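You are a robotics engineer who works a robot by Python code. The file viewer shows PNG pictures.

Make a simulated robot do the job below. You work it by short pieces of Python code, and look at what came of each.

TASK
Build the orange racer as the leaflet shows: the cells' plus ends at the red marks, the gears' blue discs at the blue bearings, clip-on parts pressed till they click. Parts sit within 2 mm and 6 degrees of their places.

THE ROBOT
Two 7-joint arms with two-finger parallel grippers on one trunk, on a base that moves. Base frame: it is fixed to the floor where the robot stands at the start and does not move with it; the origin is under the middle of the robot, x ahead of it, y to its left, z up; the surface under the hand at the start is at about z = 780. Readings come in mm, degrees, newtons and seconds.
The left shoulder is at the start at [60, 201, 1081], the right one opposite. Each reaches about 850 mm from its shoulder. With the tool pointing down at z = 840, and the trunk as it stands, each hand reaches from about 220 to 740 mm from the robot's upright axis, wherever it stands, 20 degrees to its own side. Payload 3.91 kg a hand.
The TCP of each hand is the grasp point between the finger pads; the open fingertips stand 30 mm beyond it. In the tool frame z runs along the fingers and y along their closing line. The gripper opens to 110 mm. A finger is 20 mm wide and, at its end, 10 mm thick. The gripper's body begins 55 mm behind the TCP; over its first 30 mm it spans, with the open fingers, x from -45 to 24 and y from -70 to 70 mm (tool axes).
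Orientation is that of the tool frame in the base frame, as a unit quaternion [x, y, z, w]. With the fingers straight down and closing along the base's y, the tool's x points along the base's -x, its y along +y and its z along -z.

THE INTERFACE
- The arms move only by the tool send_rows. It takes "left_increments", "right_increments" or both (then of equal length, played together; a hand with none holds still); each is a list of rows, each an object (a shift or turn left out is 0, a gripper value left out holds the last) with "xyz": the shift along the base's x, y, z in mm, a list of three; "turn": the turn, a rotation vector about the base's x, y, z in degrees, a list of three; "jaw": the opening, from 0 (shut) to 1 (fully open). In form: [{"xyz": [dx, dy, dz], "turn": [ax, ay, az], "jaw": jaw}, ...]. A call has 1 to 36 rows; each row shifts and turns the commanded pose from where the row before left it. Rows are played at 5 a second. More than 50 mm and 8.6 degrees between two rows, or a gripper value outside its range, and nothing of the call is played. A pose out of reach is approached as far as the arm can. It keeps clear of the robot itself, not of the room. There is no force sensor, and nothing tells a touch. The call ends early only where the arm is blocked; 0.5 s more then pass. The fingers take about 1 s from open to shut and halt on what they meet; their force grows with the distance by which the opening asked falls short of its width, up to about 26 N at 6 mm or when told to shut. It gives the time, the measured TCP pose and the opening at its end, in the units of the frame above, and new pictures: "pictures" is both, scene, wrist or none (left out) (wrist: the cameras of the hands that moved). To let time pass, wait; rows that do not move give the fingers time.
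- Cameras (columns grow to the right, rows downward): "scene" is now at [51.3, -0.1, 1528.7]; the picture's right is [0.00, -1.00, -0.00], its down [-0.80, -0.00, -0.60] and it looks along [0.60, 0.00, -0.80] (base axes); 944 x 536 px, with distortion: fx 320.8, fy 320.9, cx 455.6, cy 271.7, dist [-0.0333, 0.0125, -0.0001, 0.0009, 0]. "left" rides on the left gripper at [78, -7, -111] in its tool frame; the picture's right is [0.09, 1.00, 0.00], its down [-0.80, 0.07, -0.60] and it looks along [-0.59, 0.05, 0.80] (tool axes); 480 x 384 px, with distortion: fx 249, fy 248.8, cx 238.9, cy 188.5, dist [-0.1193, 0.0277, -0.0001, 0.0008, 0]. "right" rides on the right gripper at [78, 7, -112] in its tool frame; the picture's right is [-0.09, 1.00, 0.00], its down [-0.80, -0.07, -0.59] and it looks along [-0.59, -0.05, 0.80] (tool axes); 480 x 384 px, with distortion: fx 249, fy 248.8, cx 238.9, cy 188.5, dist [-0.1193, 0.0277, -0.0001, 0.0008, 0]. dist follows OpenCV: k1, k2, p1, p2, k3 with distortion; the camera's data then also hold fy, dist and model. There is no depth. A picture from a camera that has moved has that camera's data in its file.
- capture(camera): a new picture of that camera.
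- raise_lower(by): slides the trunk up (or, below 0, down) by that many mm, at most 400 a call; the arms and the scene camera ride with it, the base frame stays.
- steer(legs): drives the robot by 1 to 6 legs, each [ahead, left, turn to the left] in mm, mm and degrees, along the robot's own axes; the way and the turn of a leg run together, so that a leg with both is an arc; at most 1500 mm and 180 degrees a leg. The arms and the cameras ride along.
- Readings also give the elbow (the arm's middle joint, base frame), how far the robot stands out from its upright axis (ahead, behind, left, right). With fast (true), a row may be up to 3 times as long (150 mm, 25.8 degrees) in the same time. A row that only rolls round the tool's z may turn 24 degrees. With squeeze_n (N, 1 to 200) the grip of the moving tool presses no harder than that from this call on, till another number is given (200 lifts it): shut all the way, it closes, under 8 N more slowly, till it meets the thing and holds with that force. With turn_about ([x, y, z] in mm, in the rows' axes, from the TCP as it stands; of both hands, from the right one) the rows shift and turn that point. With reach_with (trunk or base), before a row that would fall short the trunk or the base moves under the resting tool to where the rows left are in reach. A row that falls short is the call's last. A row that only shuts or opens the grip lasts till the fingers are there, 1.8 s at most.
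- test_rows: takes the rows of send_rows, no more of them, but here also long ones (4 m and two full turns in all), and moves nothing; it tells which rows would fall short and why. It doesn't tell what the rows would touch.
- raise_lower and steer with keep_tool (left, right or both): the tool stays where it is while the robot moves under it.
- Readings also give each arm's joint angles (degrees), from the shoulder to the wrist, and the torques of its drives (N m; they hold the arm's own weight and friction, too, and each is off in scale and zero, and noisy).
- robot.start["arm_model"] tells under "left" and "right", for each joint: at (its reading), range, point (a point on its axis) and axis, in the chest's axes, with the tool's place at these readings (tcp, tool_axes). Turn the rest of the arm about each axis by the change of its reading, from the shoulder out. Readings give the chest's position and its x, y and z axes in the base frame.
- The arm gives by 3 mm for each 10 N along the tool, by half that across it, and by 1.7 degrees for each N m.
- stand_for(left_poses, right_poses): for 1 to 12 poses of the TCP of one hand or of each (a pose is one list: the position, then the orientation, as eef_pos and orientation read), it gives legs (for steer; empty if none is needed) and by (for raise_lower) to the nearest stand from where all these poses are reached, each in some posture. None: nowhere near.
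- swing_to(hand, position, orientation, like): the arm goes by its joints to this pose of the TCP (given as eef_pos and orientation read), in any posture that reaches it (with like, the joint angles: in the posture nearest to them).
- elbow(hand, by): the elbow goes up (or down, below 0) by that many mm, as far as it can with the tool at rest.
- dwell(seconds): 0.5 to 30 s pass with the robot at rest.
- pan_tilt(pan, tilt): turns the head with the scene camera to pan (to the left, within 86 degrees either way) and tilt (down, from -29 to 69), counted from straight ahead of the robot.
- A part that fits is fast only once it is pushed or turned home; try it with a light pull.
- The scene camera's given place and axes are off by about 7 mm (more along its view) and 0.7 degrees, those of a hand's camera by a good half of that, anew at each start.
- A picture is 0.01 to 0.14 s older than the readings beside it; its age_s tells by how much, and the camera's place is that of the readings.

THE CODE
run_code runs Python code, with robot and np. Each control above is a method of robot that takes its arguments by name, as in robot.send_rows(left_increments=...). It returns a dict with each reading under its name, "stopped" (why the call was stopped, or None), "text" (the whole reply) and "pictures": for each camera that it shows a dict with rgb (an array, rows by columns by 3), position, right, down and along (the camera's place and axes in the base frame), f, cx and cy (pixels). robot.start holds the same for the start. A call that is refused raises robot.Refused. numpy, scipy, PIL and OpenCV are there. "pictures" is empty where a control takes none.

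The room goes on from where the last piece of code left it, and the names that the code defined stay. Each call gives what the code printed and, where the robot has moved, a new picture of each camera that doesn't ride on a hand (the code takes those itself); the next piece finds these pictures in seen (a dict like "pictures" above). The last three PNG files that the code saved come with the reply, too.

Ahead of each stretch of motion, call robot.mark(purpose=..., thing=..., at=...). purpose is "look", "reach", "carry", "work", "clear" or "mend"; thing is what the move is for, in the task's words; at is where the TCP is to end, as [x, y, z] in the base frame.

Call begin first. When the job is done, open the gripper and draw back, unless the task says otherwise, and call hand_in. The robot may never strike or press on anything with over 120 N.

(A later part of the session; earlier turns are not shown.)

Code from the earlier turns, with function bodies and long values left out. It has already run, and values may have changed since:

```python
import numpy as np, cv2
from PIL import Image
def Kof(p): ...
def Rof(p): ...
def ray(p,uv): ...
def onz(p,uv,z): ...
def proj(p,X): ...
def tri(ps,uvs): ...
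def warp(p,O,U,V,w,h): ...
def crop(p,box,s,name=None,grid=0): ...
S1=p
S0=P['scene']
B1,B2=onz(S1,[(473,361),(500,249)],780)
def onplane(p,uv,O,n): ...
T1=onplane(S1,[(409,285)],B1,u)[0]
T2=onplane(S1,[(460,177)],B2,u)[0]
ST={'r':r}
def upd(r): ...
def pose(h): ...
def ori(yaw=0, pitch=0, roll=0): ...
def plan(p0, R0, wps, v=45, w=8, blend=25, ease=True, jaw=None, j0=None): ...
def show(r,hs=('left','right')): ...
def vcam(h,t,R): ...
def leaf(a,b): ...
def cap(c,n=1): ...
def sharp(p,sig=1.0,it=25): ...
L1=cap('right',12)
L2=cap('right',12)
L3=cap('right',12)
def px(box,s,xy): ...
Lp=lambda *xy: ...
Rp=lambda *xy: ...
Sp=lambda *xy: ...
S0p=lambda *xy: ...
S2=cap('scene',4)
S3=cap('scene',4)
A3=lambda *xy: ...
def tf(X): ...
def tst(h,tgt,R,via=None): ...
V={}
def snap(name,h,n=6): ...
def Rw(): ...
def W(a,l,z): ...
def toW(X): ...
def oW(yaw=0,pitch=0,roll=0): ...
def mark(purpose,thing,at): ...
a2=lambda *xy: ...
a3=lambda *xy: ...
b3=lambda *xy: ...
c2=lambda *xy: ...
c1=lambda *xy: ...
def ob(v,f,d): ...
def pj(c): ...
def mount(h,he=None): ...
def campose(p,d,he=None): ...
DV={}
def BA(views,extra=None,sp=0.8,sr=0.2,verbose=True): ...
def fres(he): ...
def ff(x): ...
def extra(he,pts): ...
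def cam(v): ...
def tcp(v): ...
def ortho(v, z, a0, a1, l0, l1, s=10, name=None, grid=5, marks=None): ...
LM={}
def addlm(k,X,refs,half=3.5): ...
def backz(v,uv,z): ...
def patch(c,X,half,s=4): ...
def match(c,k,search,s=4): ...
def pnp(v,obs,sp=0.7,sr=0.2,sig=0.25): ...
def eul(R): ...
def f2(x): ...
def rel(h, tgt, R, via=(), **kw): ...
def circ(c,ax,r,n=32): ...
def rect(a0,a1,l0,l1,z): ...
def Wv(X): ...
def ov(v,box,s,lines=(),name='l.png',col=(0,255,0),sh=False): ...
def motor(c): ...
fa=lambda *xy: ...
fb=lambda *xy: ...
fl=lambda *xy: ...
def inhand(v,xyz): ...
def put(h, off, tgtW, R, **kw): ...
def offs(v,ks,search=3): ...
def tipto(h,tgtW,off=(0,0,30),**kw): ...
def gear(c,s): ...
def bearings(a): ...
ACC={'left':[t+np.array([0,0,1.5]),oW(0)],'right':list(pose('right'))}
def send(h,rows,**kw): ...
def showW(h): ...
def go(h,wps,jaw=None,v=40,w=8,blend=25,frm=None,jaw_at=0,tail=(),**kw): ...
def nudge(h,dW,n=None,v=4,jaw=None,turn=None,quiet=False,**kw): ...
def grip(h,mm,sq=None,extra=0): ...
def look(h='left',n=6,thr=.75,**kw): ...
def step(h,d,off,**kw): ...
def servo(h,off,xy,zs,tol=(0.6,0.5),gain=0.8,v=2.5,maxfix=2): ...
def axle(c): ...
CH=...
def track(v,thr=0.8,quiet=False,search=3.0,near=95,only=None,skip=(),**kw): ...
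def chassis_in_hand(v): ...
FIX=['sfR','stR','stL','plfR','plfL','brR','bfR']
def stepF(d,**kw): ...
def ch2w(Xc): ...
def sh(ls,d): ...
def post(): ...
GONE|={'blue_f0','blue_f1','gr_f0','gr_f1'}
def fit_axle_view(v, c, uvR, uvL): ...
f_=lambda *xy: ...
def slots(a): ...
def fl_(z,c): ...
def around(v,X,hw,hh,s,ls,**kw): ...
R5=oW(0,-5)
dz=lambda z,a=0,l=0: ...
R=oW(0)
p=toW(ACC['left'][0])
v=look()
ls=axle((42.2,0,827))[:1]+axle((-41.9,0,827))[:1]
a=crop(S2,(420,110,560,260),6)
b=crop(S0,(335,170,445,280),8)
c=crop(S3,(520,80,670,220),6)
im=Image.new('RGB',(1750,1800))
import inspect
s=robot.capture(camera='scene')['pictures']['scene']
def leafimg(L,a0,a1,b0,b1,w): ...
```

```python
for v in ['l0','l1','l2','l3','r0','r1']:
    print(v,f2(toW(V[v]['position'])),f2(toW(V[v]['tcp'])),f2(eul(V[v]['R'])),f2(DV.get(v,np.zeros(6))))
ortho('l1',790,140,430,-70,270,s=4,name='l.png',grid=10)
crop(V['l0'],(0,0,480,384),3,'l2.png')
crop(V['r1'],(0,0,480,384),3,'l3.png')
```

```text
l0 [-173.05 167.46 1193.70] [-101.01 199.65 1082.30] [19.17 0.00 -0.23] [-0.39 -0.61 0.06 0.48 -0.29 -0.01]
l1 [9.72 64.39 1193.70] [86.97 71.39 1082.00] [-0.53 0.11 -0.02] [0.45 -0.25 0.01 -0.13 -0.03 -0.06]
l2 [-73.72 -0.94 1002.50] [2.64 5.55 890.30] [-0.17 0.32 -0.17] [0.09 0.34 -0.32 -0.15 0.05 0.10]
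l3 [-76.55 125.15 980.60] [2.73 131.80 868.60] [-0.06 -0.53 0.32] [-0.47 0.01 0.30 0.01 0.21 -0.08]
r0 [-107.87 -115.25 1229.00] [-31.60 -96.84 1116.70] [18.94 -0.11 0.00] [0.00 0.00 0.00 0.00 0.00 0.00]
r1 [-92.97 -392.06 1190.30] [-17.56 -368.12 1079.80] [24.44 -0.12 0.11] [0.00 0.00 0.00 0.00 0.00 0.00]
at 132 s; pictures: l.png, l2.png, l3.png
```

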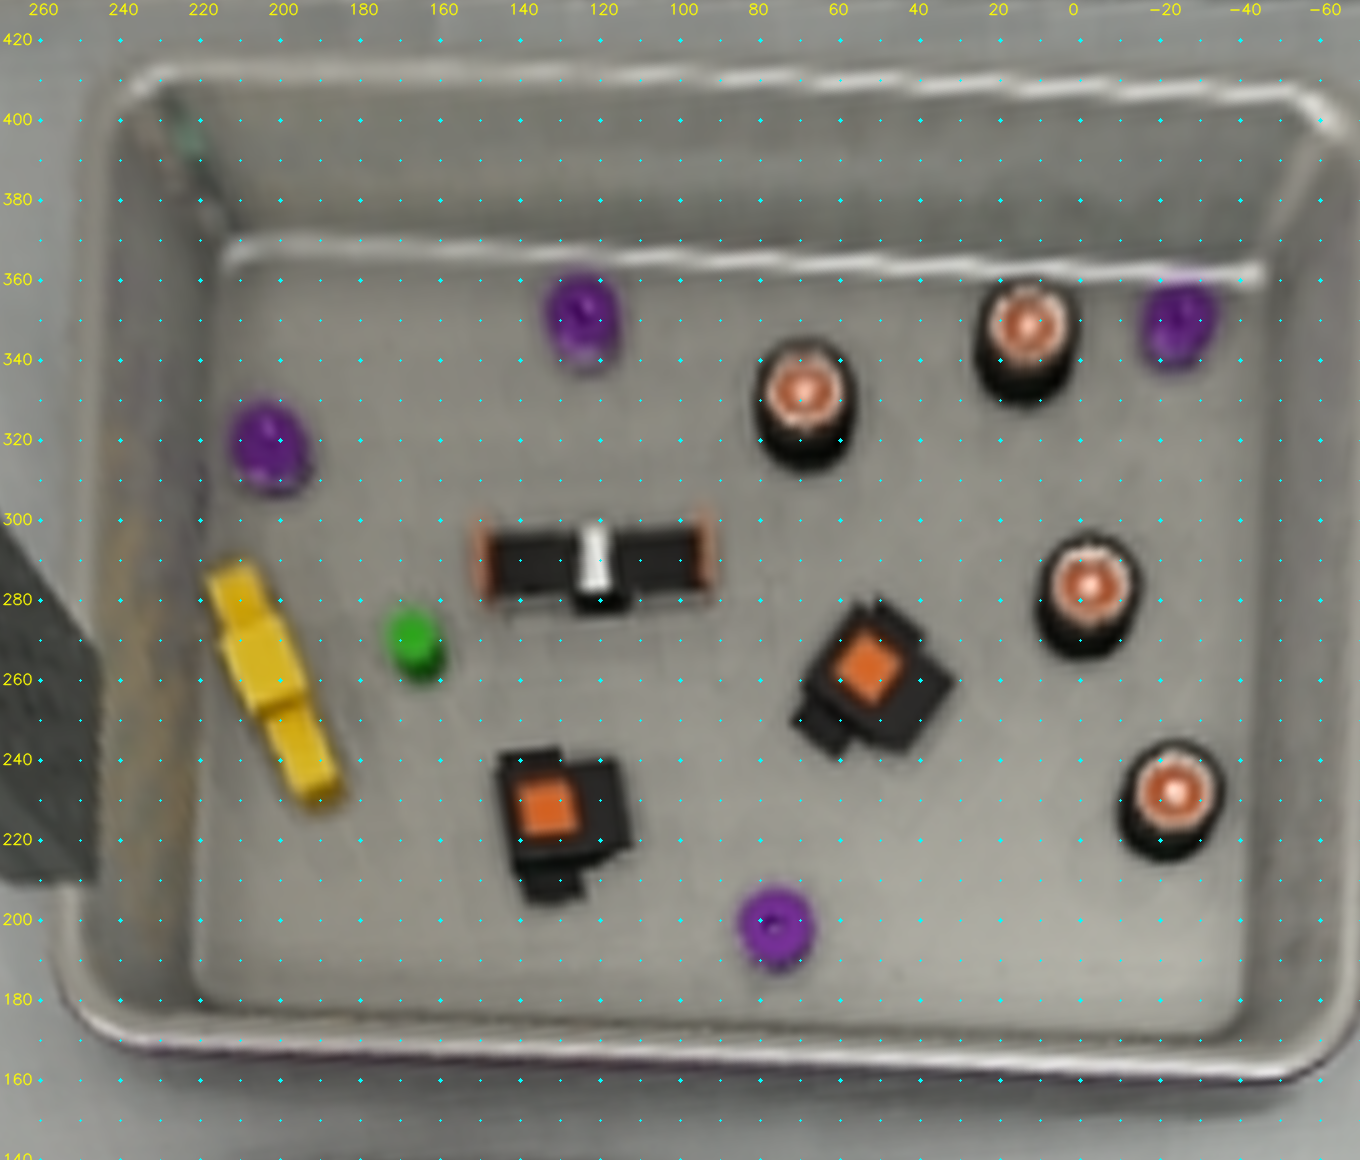

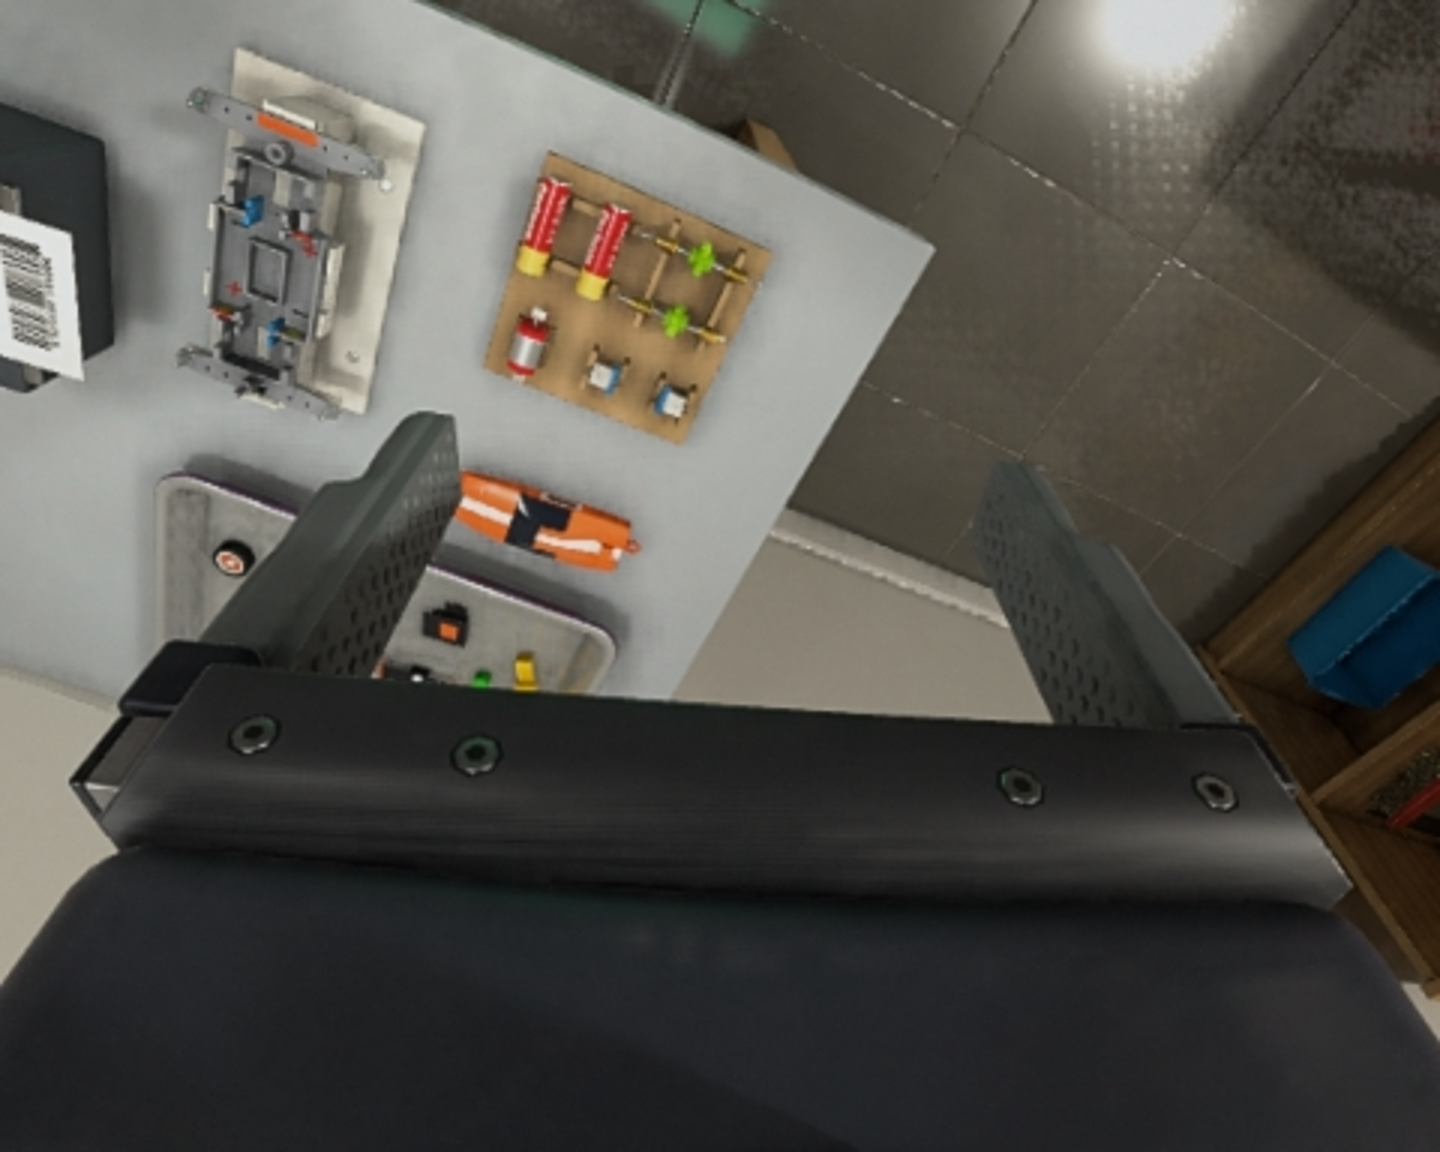

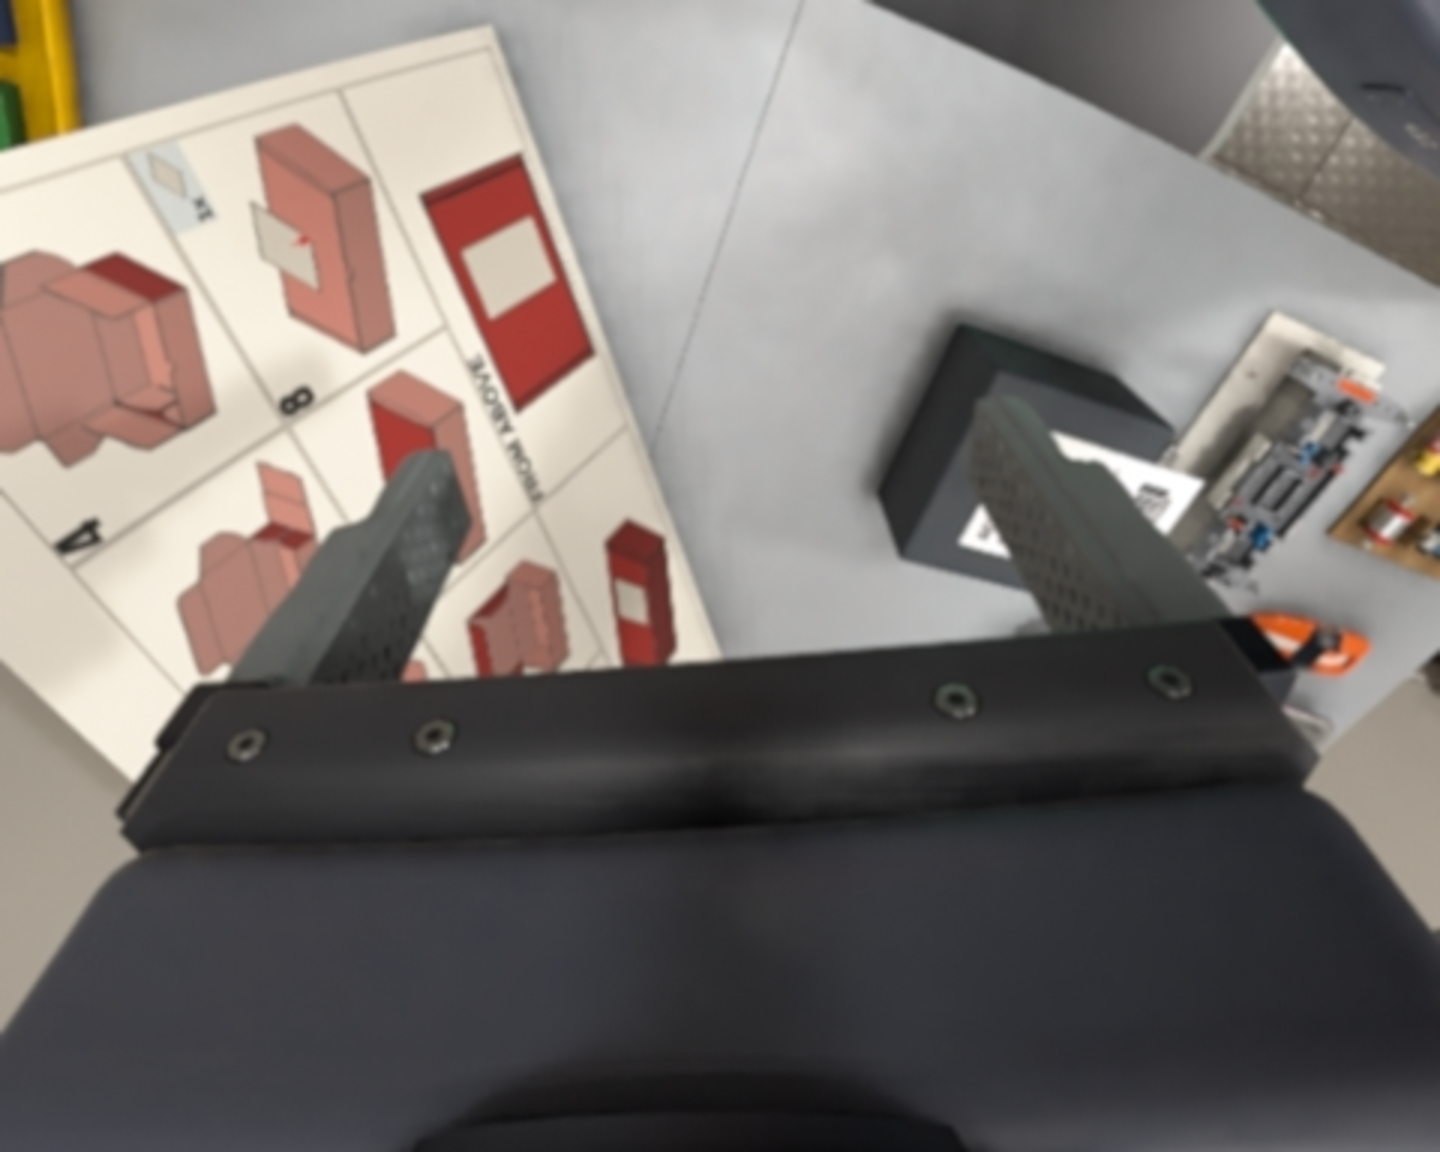

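```python
V['s5']=cap('scene',8)
def box3(x0,x1,y0,y1,z0,z1):
    P_=np.array([[x,y,z] for x in(x0,x1) for y in(y0,y1) for z in(z0,z1)],float)
    return [P_[[i,j]] for i in range(8) for j in range(i+1,8) if bin(i^j).count('1')==1]
def handlines(h,t,R,boxes):
    o=[]
    for b in boxes: o+=[toW(t+R.apply(L)) for L in box3(*b)]
    return o
def camlines(h,t,R,half=15,dep=25):
    m,Rm=mount(h); return [toW(t+R.apply(m+Rm.apply(L))) for L in box3(-half,half,-half,half,-dep,0)]
t,R=pose('right'); print(f2(toW(t)),f2(eul(R)))
ls=handlines('right',t,R,[(-45,24,-70,70,-85,-55)])+[(L,(255,0,0)) for L in camlines('right',t,R)]+[(L,(255,255,0)) for L in handlines('right',t,R,[(-10,10,55,65,0,30),(-10,10,-65,-55,0,30)])]
a=ov('s5',(510,80,680,220),8,ls,'s.png')
crop(V['s5'],(510,80,680,220),8,'s2.png')
t,R=pose('left')
ls=handlines('left',t,R,[(-45,24,-70,70,-85,-55)])+[(L,(255,0,0)) for L in camlines('left',t,R)]
a=ov('s5',(295,195,405,305),10,ls,'s3.png')
```

```text
[-17.41 -367.01 1080.60] [24.44 -0.11 -0.01]
at 132 s; pictures: s.png, s2.png, s3.png
```

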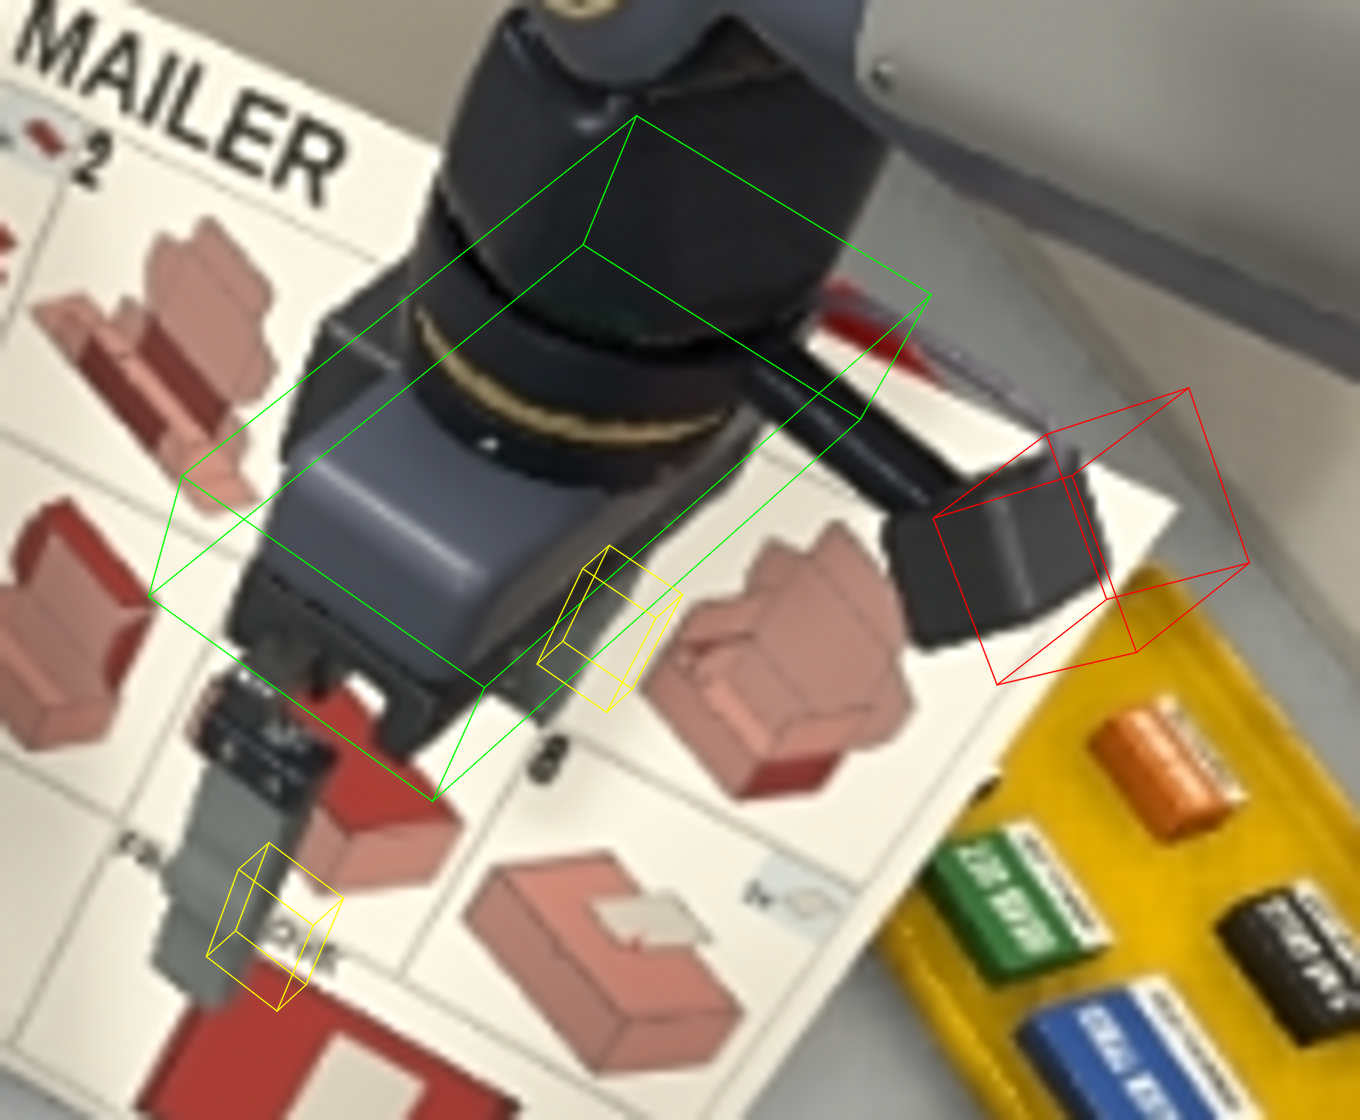

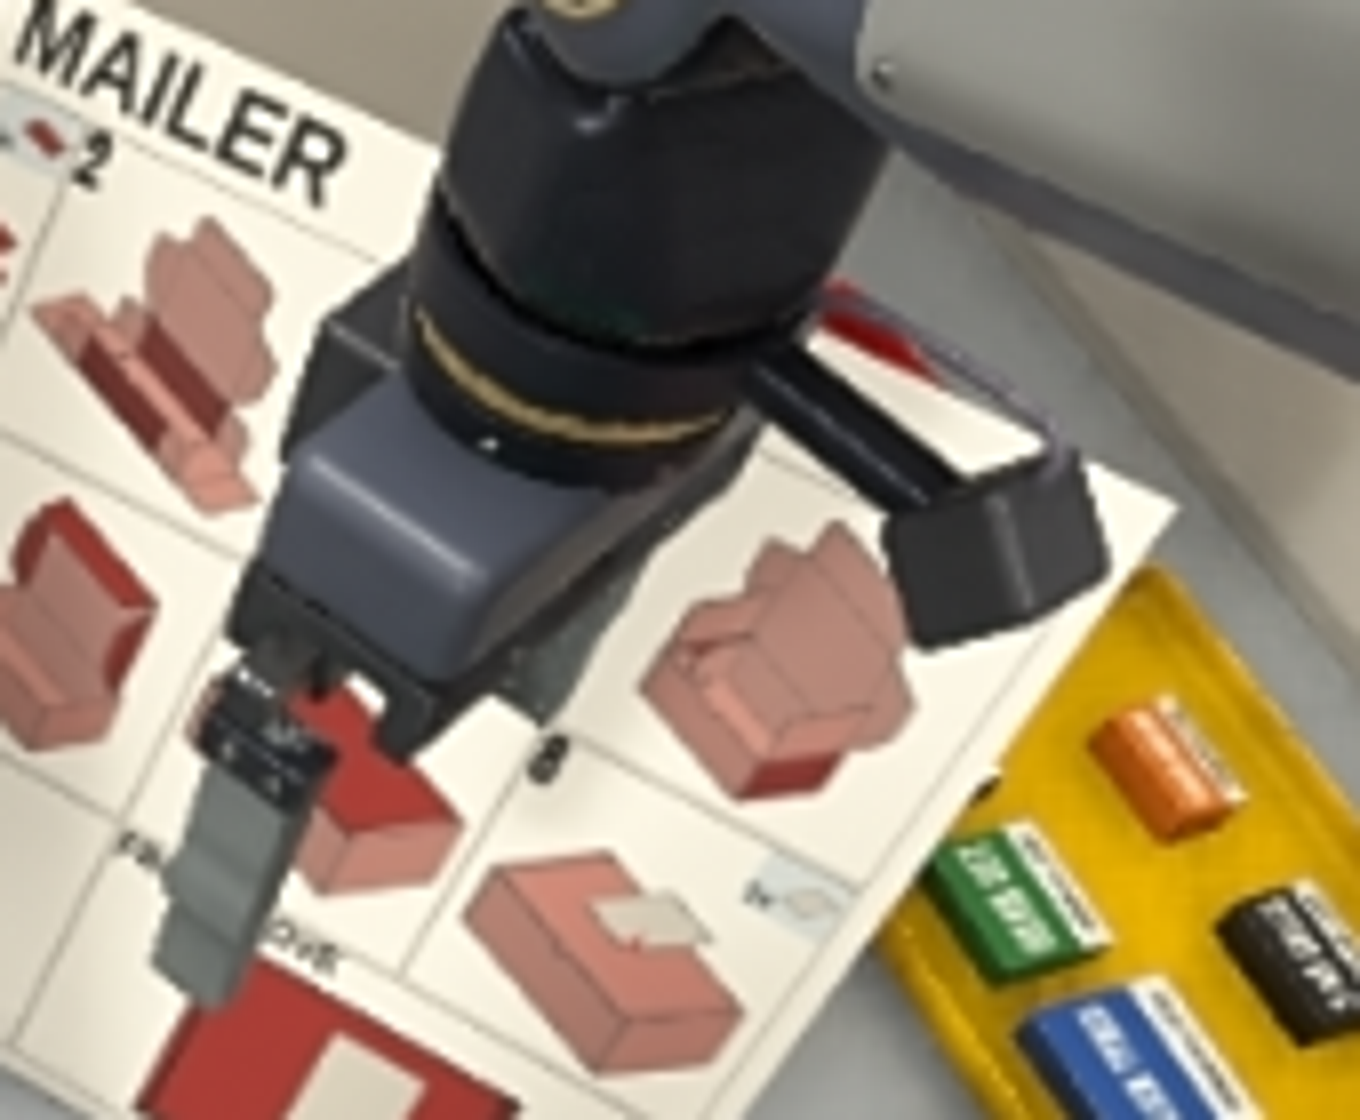

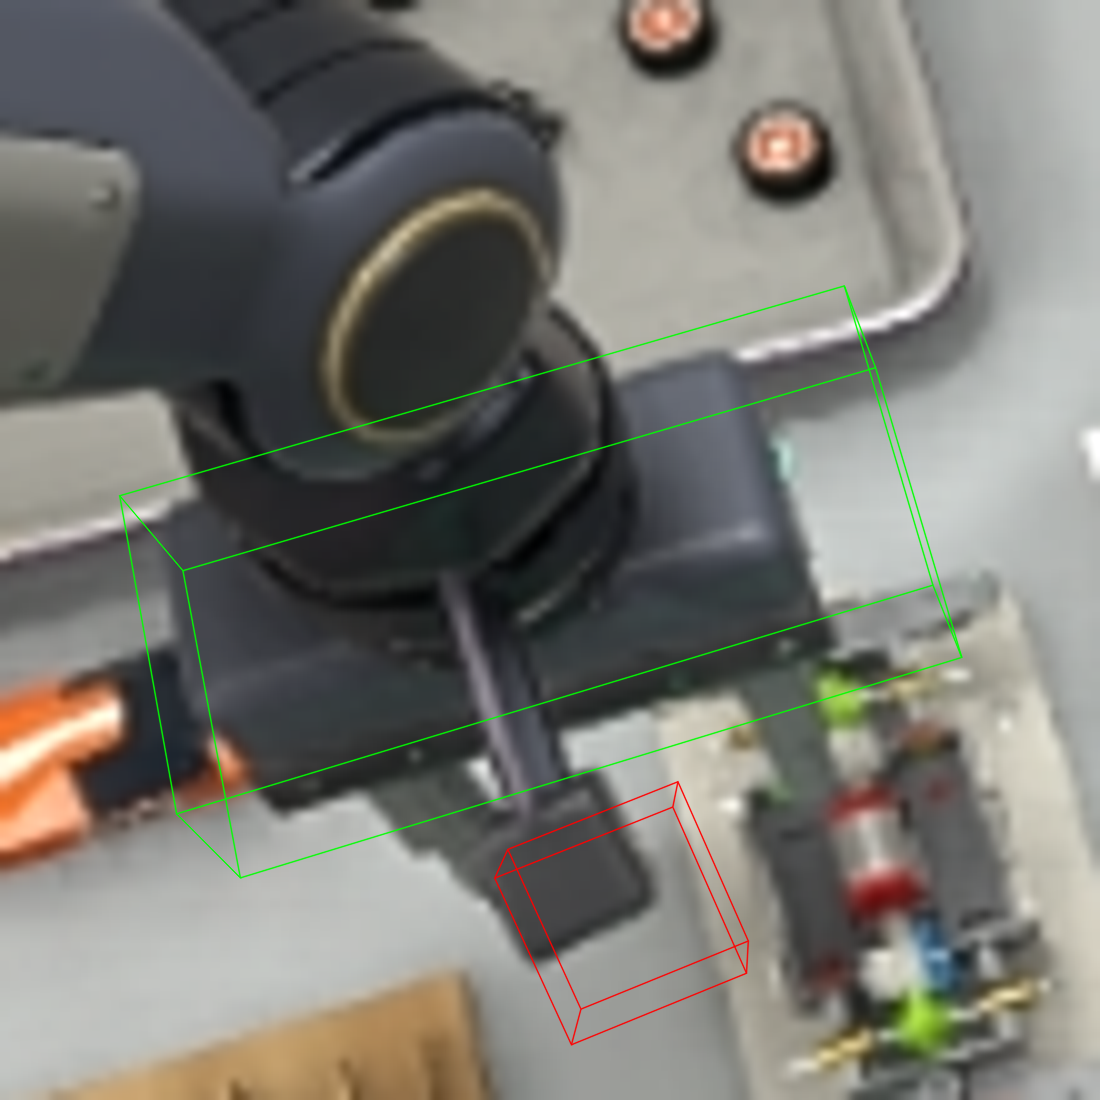

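```python
def T3(d):
    cs=[cam(v) for v in d]; X,e=tri(cs,[px((0,0),3,xy) for xy in d.values()]); return f2(toW(X)),[x.tolist() for x in e]
print('label near-left',T3({'l1':(355,9),'l102':(208,388),'l0':(72,231)}))
print('label far-left',T3({'l1':(386,211),'l102':(293,635),'l0':(82,378)}))
print('blade far',T3({'l1':(341,238),'l102':(231,666)}))
print('tray near-left rim',T3({'l1':(1003,405),'l0':(605,633)}))
print('tray near-right rim',T3({'l1':(476,349),'l0':(166,480)}))
print('w1',T3({'l1':(548,461),'l0':(229,561)}))
print('cover',T3({'l1':(806,473),'l0':(450,632)}))
print('knob',T3({'l1':(848,534),'l0':(482,681)}))
crop(V['l1'],(0,0,160,110),8,'l.png'); crop(V['l102'],(0,60,130,235),7,'l2.png');crop(V['l0'],(0,20,80,140),8,'l3.png')
print(robot.start['arm_model']['left'])
print(ST['r']['left_joint angles'],ST['r'].keys())
```

```text
label near-left ('[4.06 -78.58 851.37]', [[-0.4, -0.1], [0.4, -1.6], [-0.1, 0.9]])
label far-left ('[79.06 -75.53 853.05]', [[-0.3, -0.3], [0.1, -0.6], [0.1, 0.5]])
blade far ('[90.48 -95.75 857.09]', [[-0.2, -0.1], [0.3, 0.0]])
tray near-left rim ('[166.33 234.04 807.40]', [[0.5, 0.5], [-0.3, -0.5]])
tray near-right rim ('[152.53 -50.72 820.67]', [[0.3, 0.2], [-0.3, -0.2]])
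w1 ('[232.69 -24.20 788.76]', [[-0.2, -0.1], [0.2, 0.2]])
cover ('[229.56 134.23 788.36]', [[0.5, 0.4], [-0.3, -0.5]])
knob ('[273.31 168.02 784.99]', [[0.2, 0.2], [-0.1, -0.2]])
{'at': [-22.04, 22.27, 1.18, 96.41, -20.02, 70.62, 31.4], 'range': [[-129.0, 129.0], [-84.0, 118.0], [-147.0, 147.0], [2.0, 152.0], [-164.0, 164.0], [-115.0, 115.0], [-172.0, 172.0]], 'point': [[58.5, 146.4, -150.9], [58.3, 201.6, 0.3], [93.8, 220.3, 93.4], [176.5, 263.8, 310.8], [257.0, 214.7, 277.8], [428.0, 110.4, 207.8], [428.1, 110.4, 137.8]], 'axis': [[-0.0015, 0.3431, 0.9393], [0.3757, 0.8707, -0.3174], [-0.3499, -0.1839, -0.9186], [0.3933, 0.8611, -0.3222], [-0.8059, 0.4916, 0.33], [0.5211, 0.8535, 0.0009], [-0.0022, 0.0002, 1.0]], 'slides': [False, False, False, False, False, False, False], 'tcp': [428.4, 110.4, 2.8], 'tool_axes': [[-1.0, 0.0, -0.0022], [0.0, 1.0, -0.0002], [0.0022, -0.0002, -1.0]]}
[-21.7, 36.2, 1.8, 121.9, -35.3, 35.8, 54.9] dict_keys(['stopped', 'text', 'clock', 'left_eef_pos', 'left_orientation', 'left_finger_gap', 'left_joint angles', 'left_joint torques', 'left_elbow', 'right_eef_pos', 'right_orientation', 'right_finger_gap', 'right_joint angles', 'right_joint torques', 'right_elbow', "left joints allow a turn about the tool's z of", 'trunk travel left (down, up)', 'robot x, y, heading', 'stands out', 'chest position', 'chest axes', 'head pan, tilt', 'pictures'])
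at 132 s; pictures: l.png, l2.png, l3.png
```

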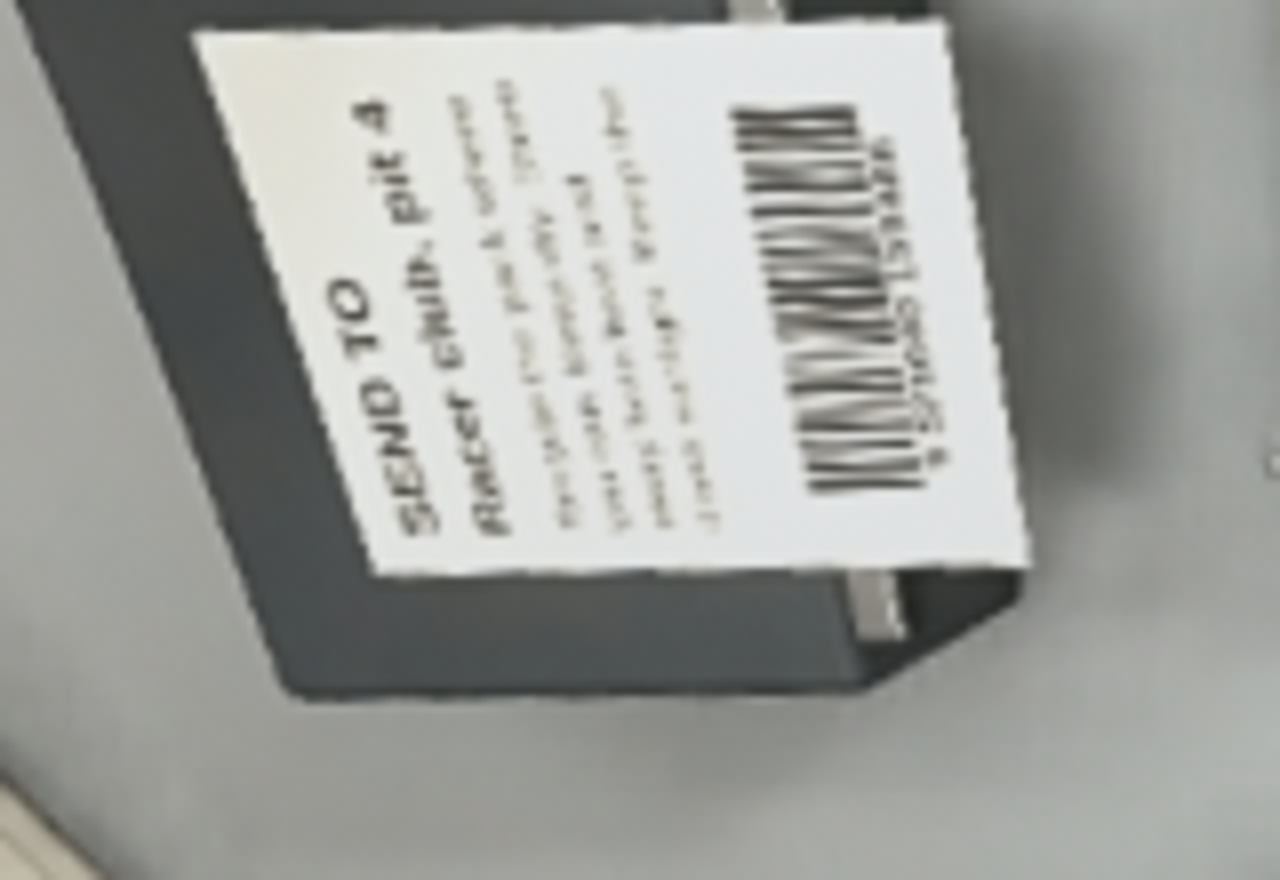

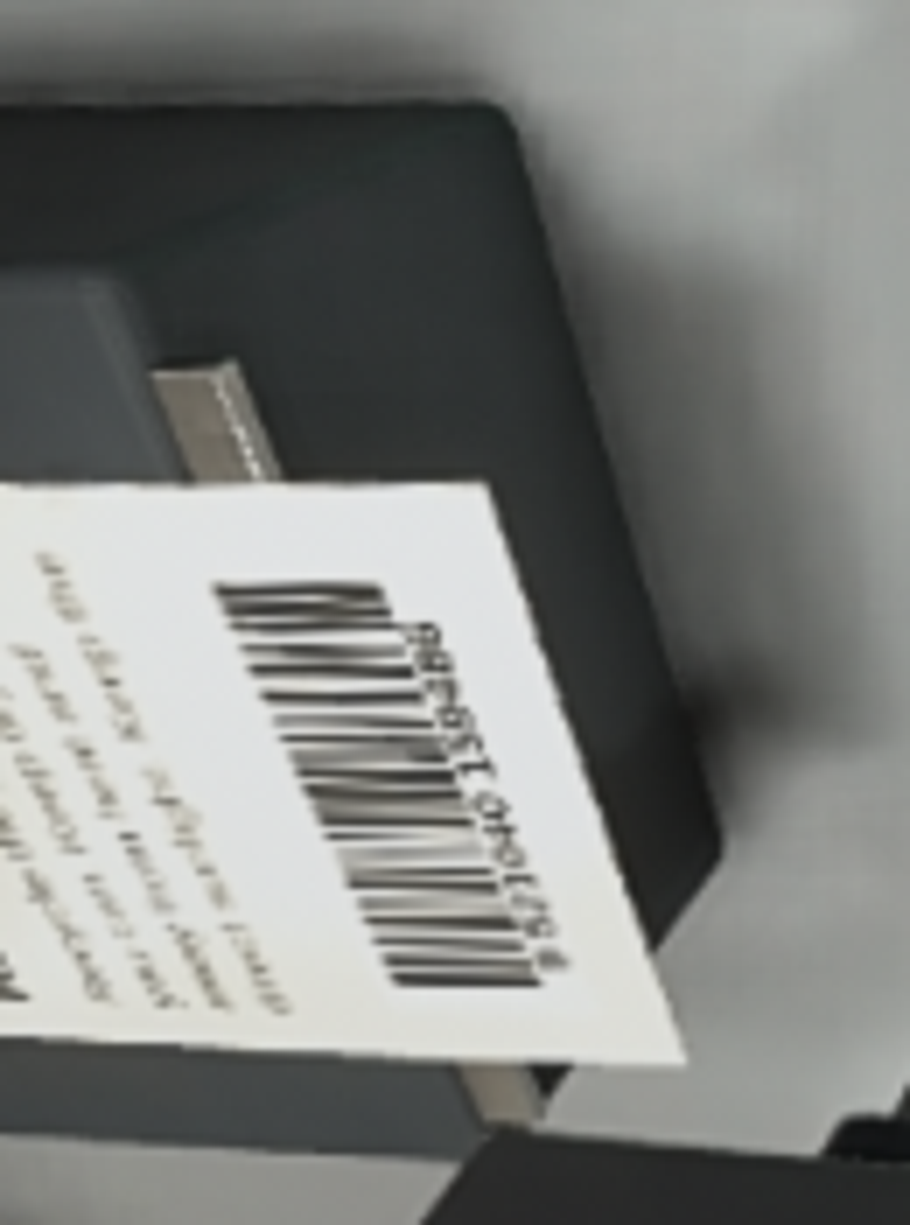

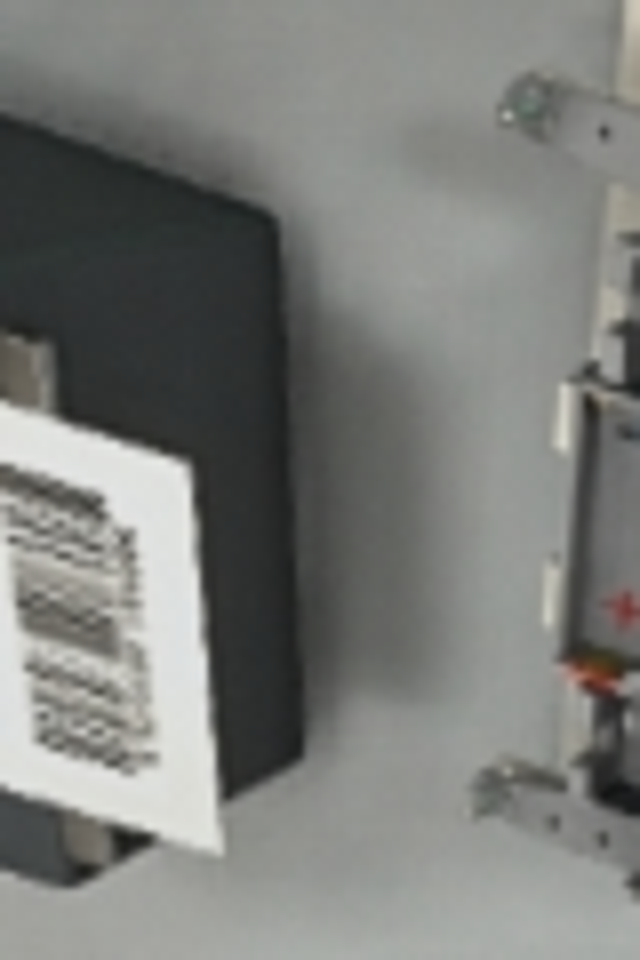

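```python
for v in V:
    if v[0]=='l' and 'tcp' in V[v]: print(v,f2(toW(cam(v)['position'])),V[v]['gap'],end=' | ')
print()
for k in ['sfR','stR','stL','plfR','plfL','plrL','brR','bfR','bfL','brL','prR']: print(k,f2(toW(LM[k]['X'])))
ortho('l2',821,-85,85,-55,55,s=8,name='l.png',grid=5)
```

```text
l1 [10.71 64.81 1187.77] 110.0 | l2 [-73.68 -1.59 996.02] 110.0 | l3 [-74.55 125.63 974.65] 36.2 | l0 [-170.97 166.05 1188.04] 110 | l11 [-77.60 121.76 942.63] 24.2 | l12 [-78.12 123.33 927.24] 14.9 | l13 [-75.80 -7.73 978.45] 14.9 | l14 [-77.28 -7.40 971.91] 14.9 | l15 [-76.84 -7.95 969.89] 14.9 | l16 [-77.43 -7.81 969.34] 14.9 | l17 [-77.88 -7.99 969.34] 14.9 | l18 [-78.13 -8.01 964.21] 14.9 | l19 [-78.24 -8.01 963.79] 14.9 | l20 [-78.04 -8.16 965.27] 14.9 | l21 [-76.65 165.39 942.43] 20.2 | l22 [-77.32 167.13 932.97] 20.1 | l23 [-77.01 167.52 932.96] 13.0 | l24 [-47.14 -6.51 987.49] 12.9 | l25 [-49.19 -8.38 980.67] 12.9 | l26 [-48.93 -7.69 979.27] 12.9 | l27 [-47.62 -8.89 974.74] 12.9 | l28 [-47.48 -9.23 974.97] 12.9 | l29 [-47.80 -8.99 974.84] 12.9 | l30 [-48.28 -8.24 975.19] 12.9 | l31 [-48.23 -6.24 972.35] 12.9 | l32 [-48.59 -6.87 970.19] 12.9 | l33 [-48.13 -7.23 969.34] 19.8 | l34 [-78.47 99.62 983.13] 19.8 | l35 [-76.03 205.82 939.74] 19.8 | l36 [-75.56 206.70 934.73] 19.8 | l37 [-76.34 207.76 934.30] 13.1 | l38 [-78.26 207.57 934.18] 16.9 | l39 [-78.40 207.67 934.61] 13.0 | l40 [-104.27 -9.00 989.74] 13.0 | l41 [-103.91 -7.56 981.51] 13.0 | l42 [-104.56 -7.16 977.74] 13.0 | l43 [-104.42 -8.55 976.97] 13.0 | l44 [-104.12 -7.90 976.56] 13.0 | l45 [-103.96 -7.24 974.44] 13.0 | l46 [-104.35 -7.99 970.53] 12.9 | l47 [-103.98 -7.17 970.34] 19.7 | l48 [-78.46 -8.00 970.78] 14.6 | l49 [-119.56 192.59 950.11] 14.7 | l50 [-118.04 189.26 1012.42] 14.6 | l51 [-78.54 -7.65 982.06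] 14.6 | l52 [-76.57 -8.95 973.93] 14.6 | l53 [-76.60 -7.86 971.09] 14.6 | l54 [-78.01 -7.90 968.63] 14.7 | l55 [-78.08 -8.27 966.24] 14.7 | l56 [-78.90 -8.39 965.96] 14.7 | l57 [-84.14 62.91 996.02] 19.7 | l58 [-49.55 -14.44 983.02] 0.0 | l59 [-45.88 -14.15 975.18] 0.0 | l60 [-45.04 -14.25 972.73] 0.0 | l61 [-44.87 -14.24 972.43] 0.0 | l62 [-103.93 -0.31 977.79] 0.0 | l63 [-105.01 -0.78 972.47] 0.0 | l64 [-119.27 190.93 946.08] 11.2 | l65 [-113.56 190.41 938.54] 11.2 | l66 [-115.08 189.18 936.79] 11.1 | l67 [-116.03 189.44 936.33] 3.3 | l68 [-46.95 -7.45 977.10] 3.3 | l69 [-46.92 -8.30 968.86] 3.3 | l70 [-46.31 -9.13 964.82] 3.3 | l71 [-46.17 -9.00 965.08] 3.3 | l72 [-46.13 -8.50 965.55] 3.3 | l73 [-45.88 -7.50 962.87] 3.3 | l74 [-46.53 -8.44 959.98] 3.3 | l75 [-47.61 -8.26 958.84] 3.5 | l76 [-48.40 -8.44 957.95] 3.5 | l77 [-46.46 -8.14 962.09] 3.7 | l78 [-46.48 -7.92 960.65] 9.3 | l79 [-46.74 -8.26 957.77] 9.2 | l80 [-46.61 -8.09 957.60] 9.2 | l81 [-164.73 191.08 945.95] 11.2 | l82 [-164.24 189.69 937.17] 11.2 | l83 [-163.76 189.33 936.84] 3.0 | l84 [-125.20 -8.21 989.03] 3.5 | l85 [-112.02 -7.32 985.94] 3.5 | l86 [-112.67 -8.60 984.32] 3.5 | l87 [-112.43 -8.56 984.50] 3.5 | l88 [-112.89 -7.84 983.78] 3.5 | l89 [-112.62 -7.40 981.07] 3.5 | l90 [-112.91 -6.75 976.11] 3.5 | l91 [-113.12 -7.02 975.75] 3.5 | l92 [-112.45 -7.89 979.30] 3.5 | l93 [-112.73 -7.71 976.25] 3.5 | l94 [-113.11 -7.86 979.04] 3.5 | l95 [-112.27 -7.15 976.48] 3.5 | l96 [-112.13 -8.83 976.71] 9.2 | l97 [-112.15 -8.65 983.47] 0.0 | l98 [-111.81 -8.00 979.43] 0.0 | l99 [-111.55 -8.27 978.93] 0.0 | l100 [-112.39 -8.32 977.05] 3.3 | l101 [-112.30 -8.06 979.92] 3.3 | l102 [-66.89 33.67 1008.02] 59.8 | 
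sfR [-49.84 -36.17 783.50]
stR [-76.16 -11.68 822.30]
stL [-76.19 12.31 822.30]
plfR [-85.40 -47.50 781.20]
plfL [-85.37 47.54 781.21]
plrL [84.77 47.39 781.27]
brR [26.68 107.80 782.00]
bfR [-96.42 107.97 781.94]
bfL [-96.91 231.62 782.00]
brL [26.97 232.02 782.07]
prR [65.62 -39.69 830.49]
at 132 s; pictures: l.png
```

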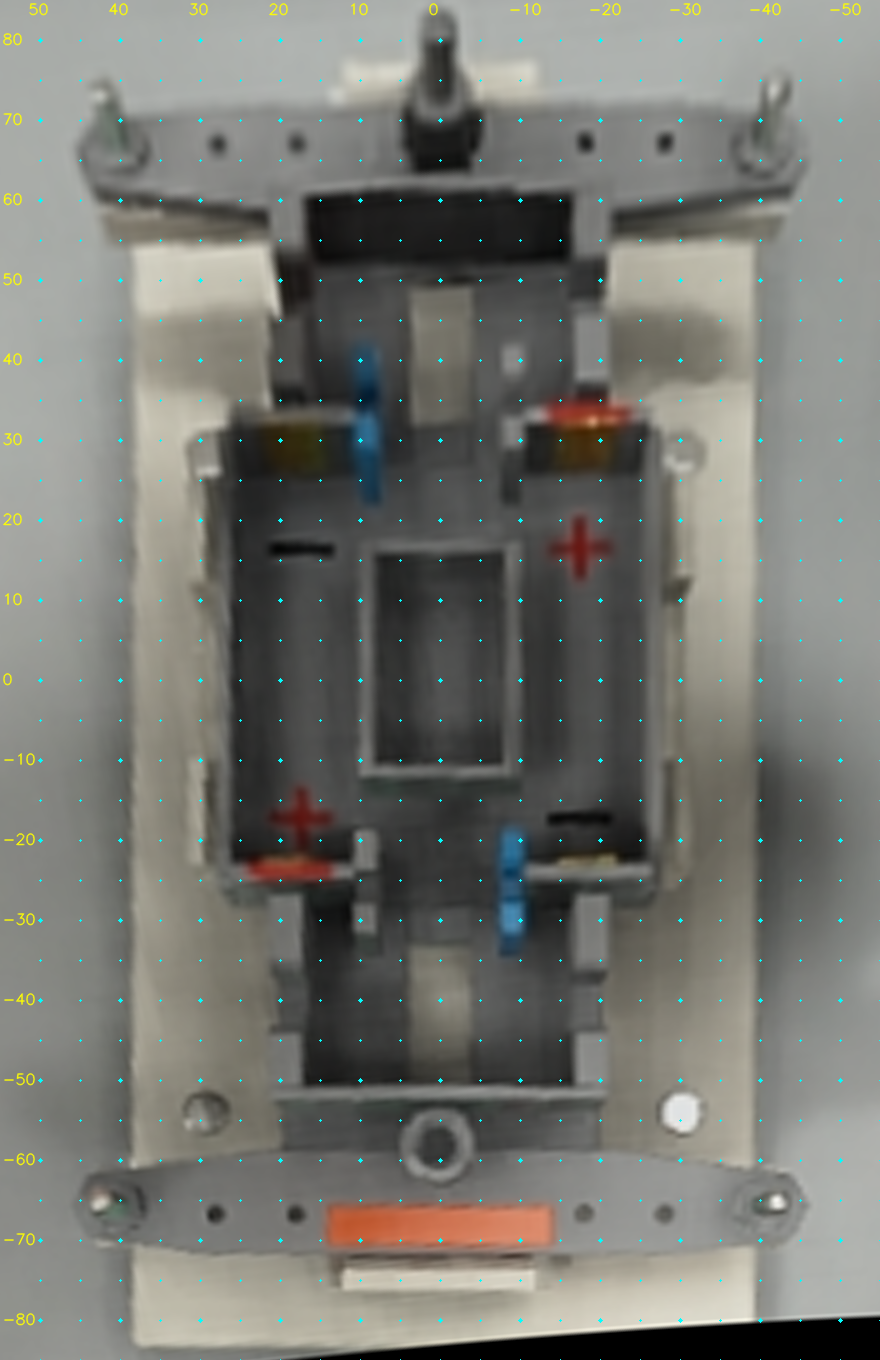

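```python
ims=[around(v,(0,15,820),hw,hh,s,[]) for v,hw,hh,s in (('l3',55,70,6),('l57',55,70,6))]
Image.fromarray(np.hstack(ims)).save('l.png')
# finger profile
v='l102'; t,R=tcp(v); g=V[v]['gap']/2
def tl(P_): return toW(t+R.apply(np.array(P_,float)))
ls=[]
for s_ in (1,-1):
    for z in (30,20,10,0,-10,-20,-30): ls.append(tl([(10,s_*g,z),(10,s_*(g+10),z)]))
    ls.append((tl([(10,s_*g,-40),(10,s_*g,30),(-10,s_*g,30),(-10,s_*g,-40)]),(255,0,0)))
a=ov(v,(270,140,370,250),10,ls,None); b=np.array(crop(V[v],(270,140,370,250),10))
Image.fromarray(np.hstack([a[:,:800],np.clip(b[:,:800].astype(float)*1.6,0,255).astype(np.uint8)])).save('l2.png')
```

```text
at 132 s; pictures: l.png, l2.png
```

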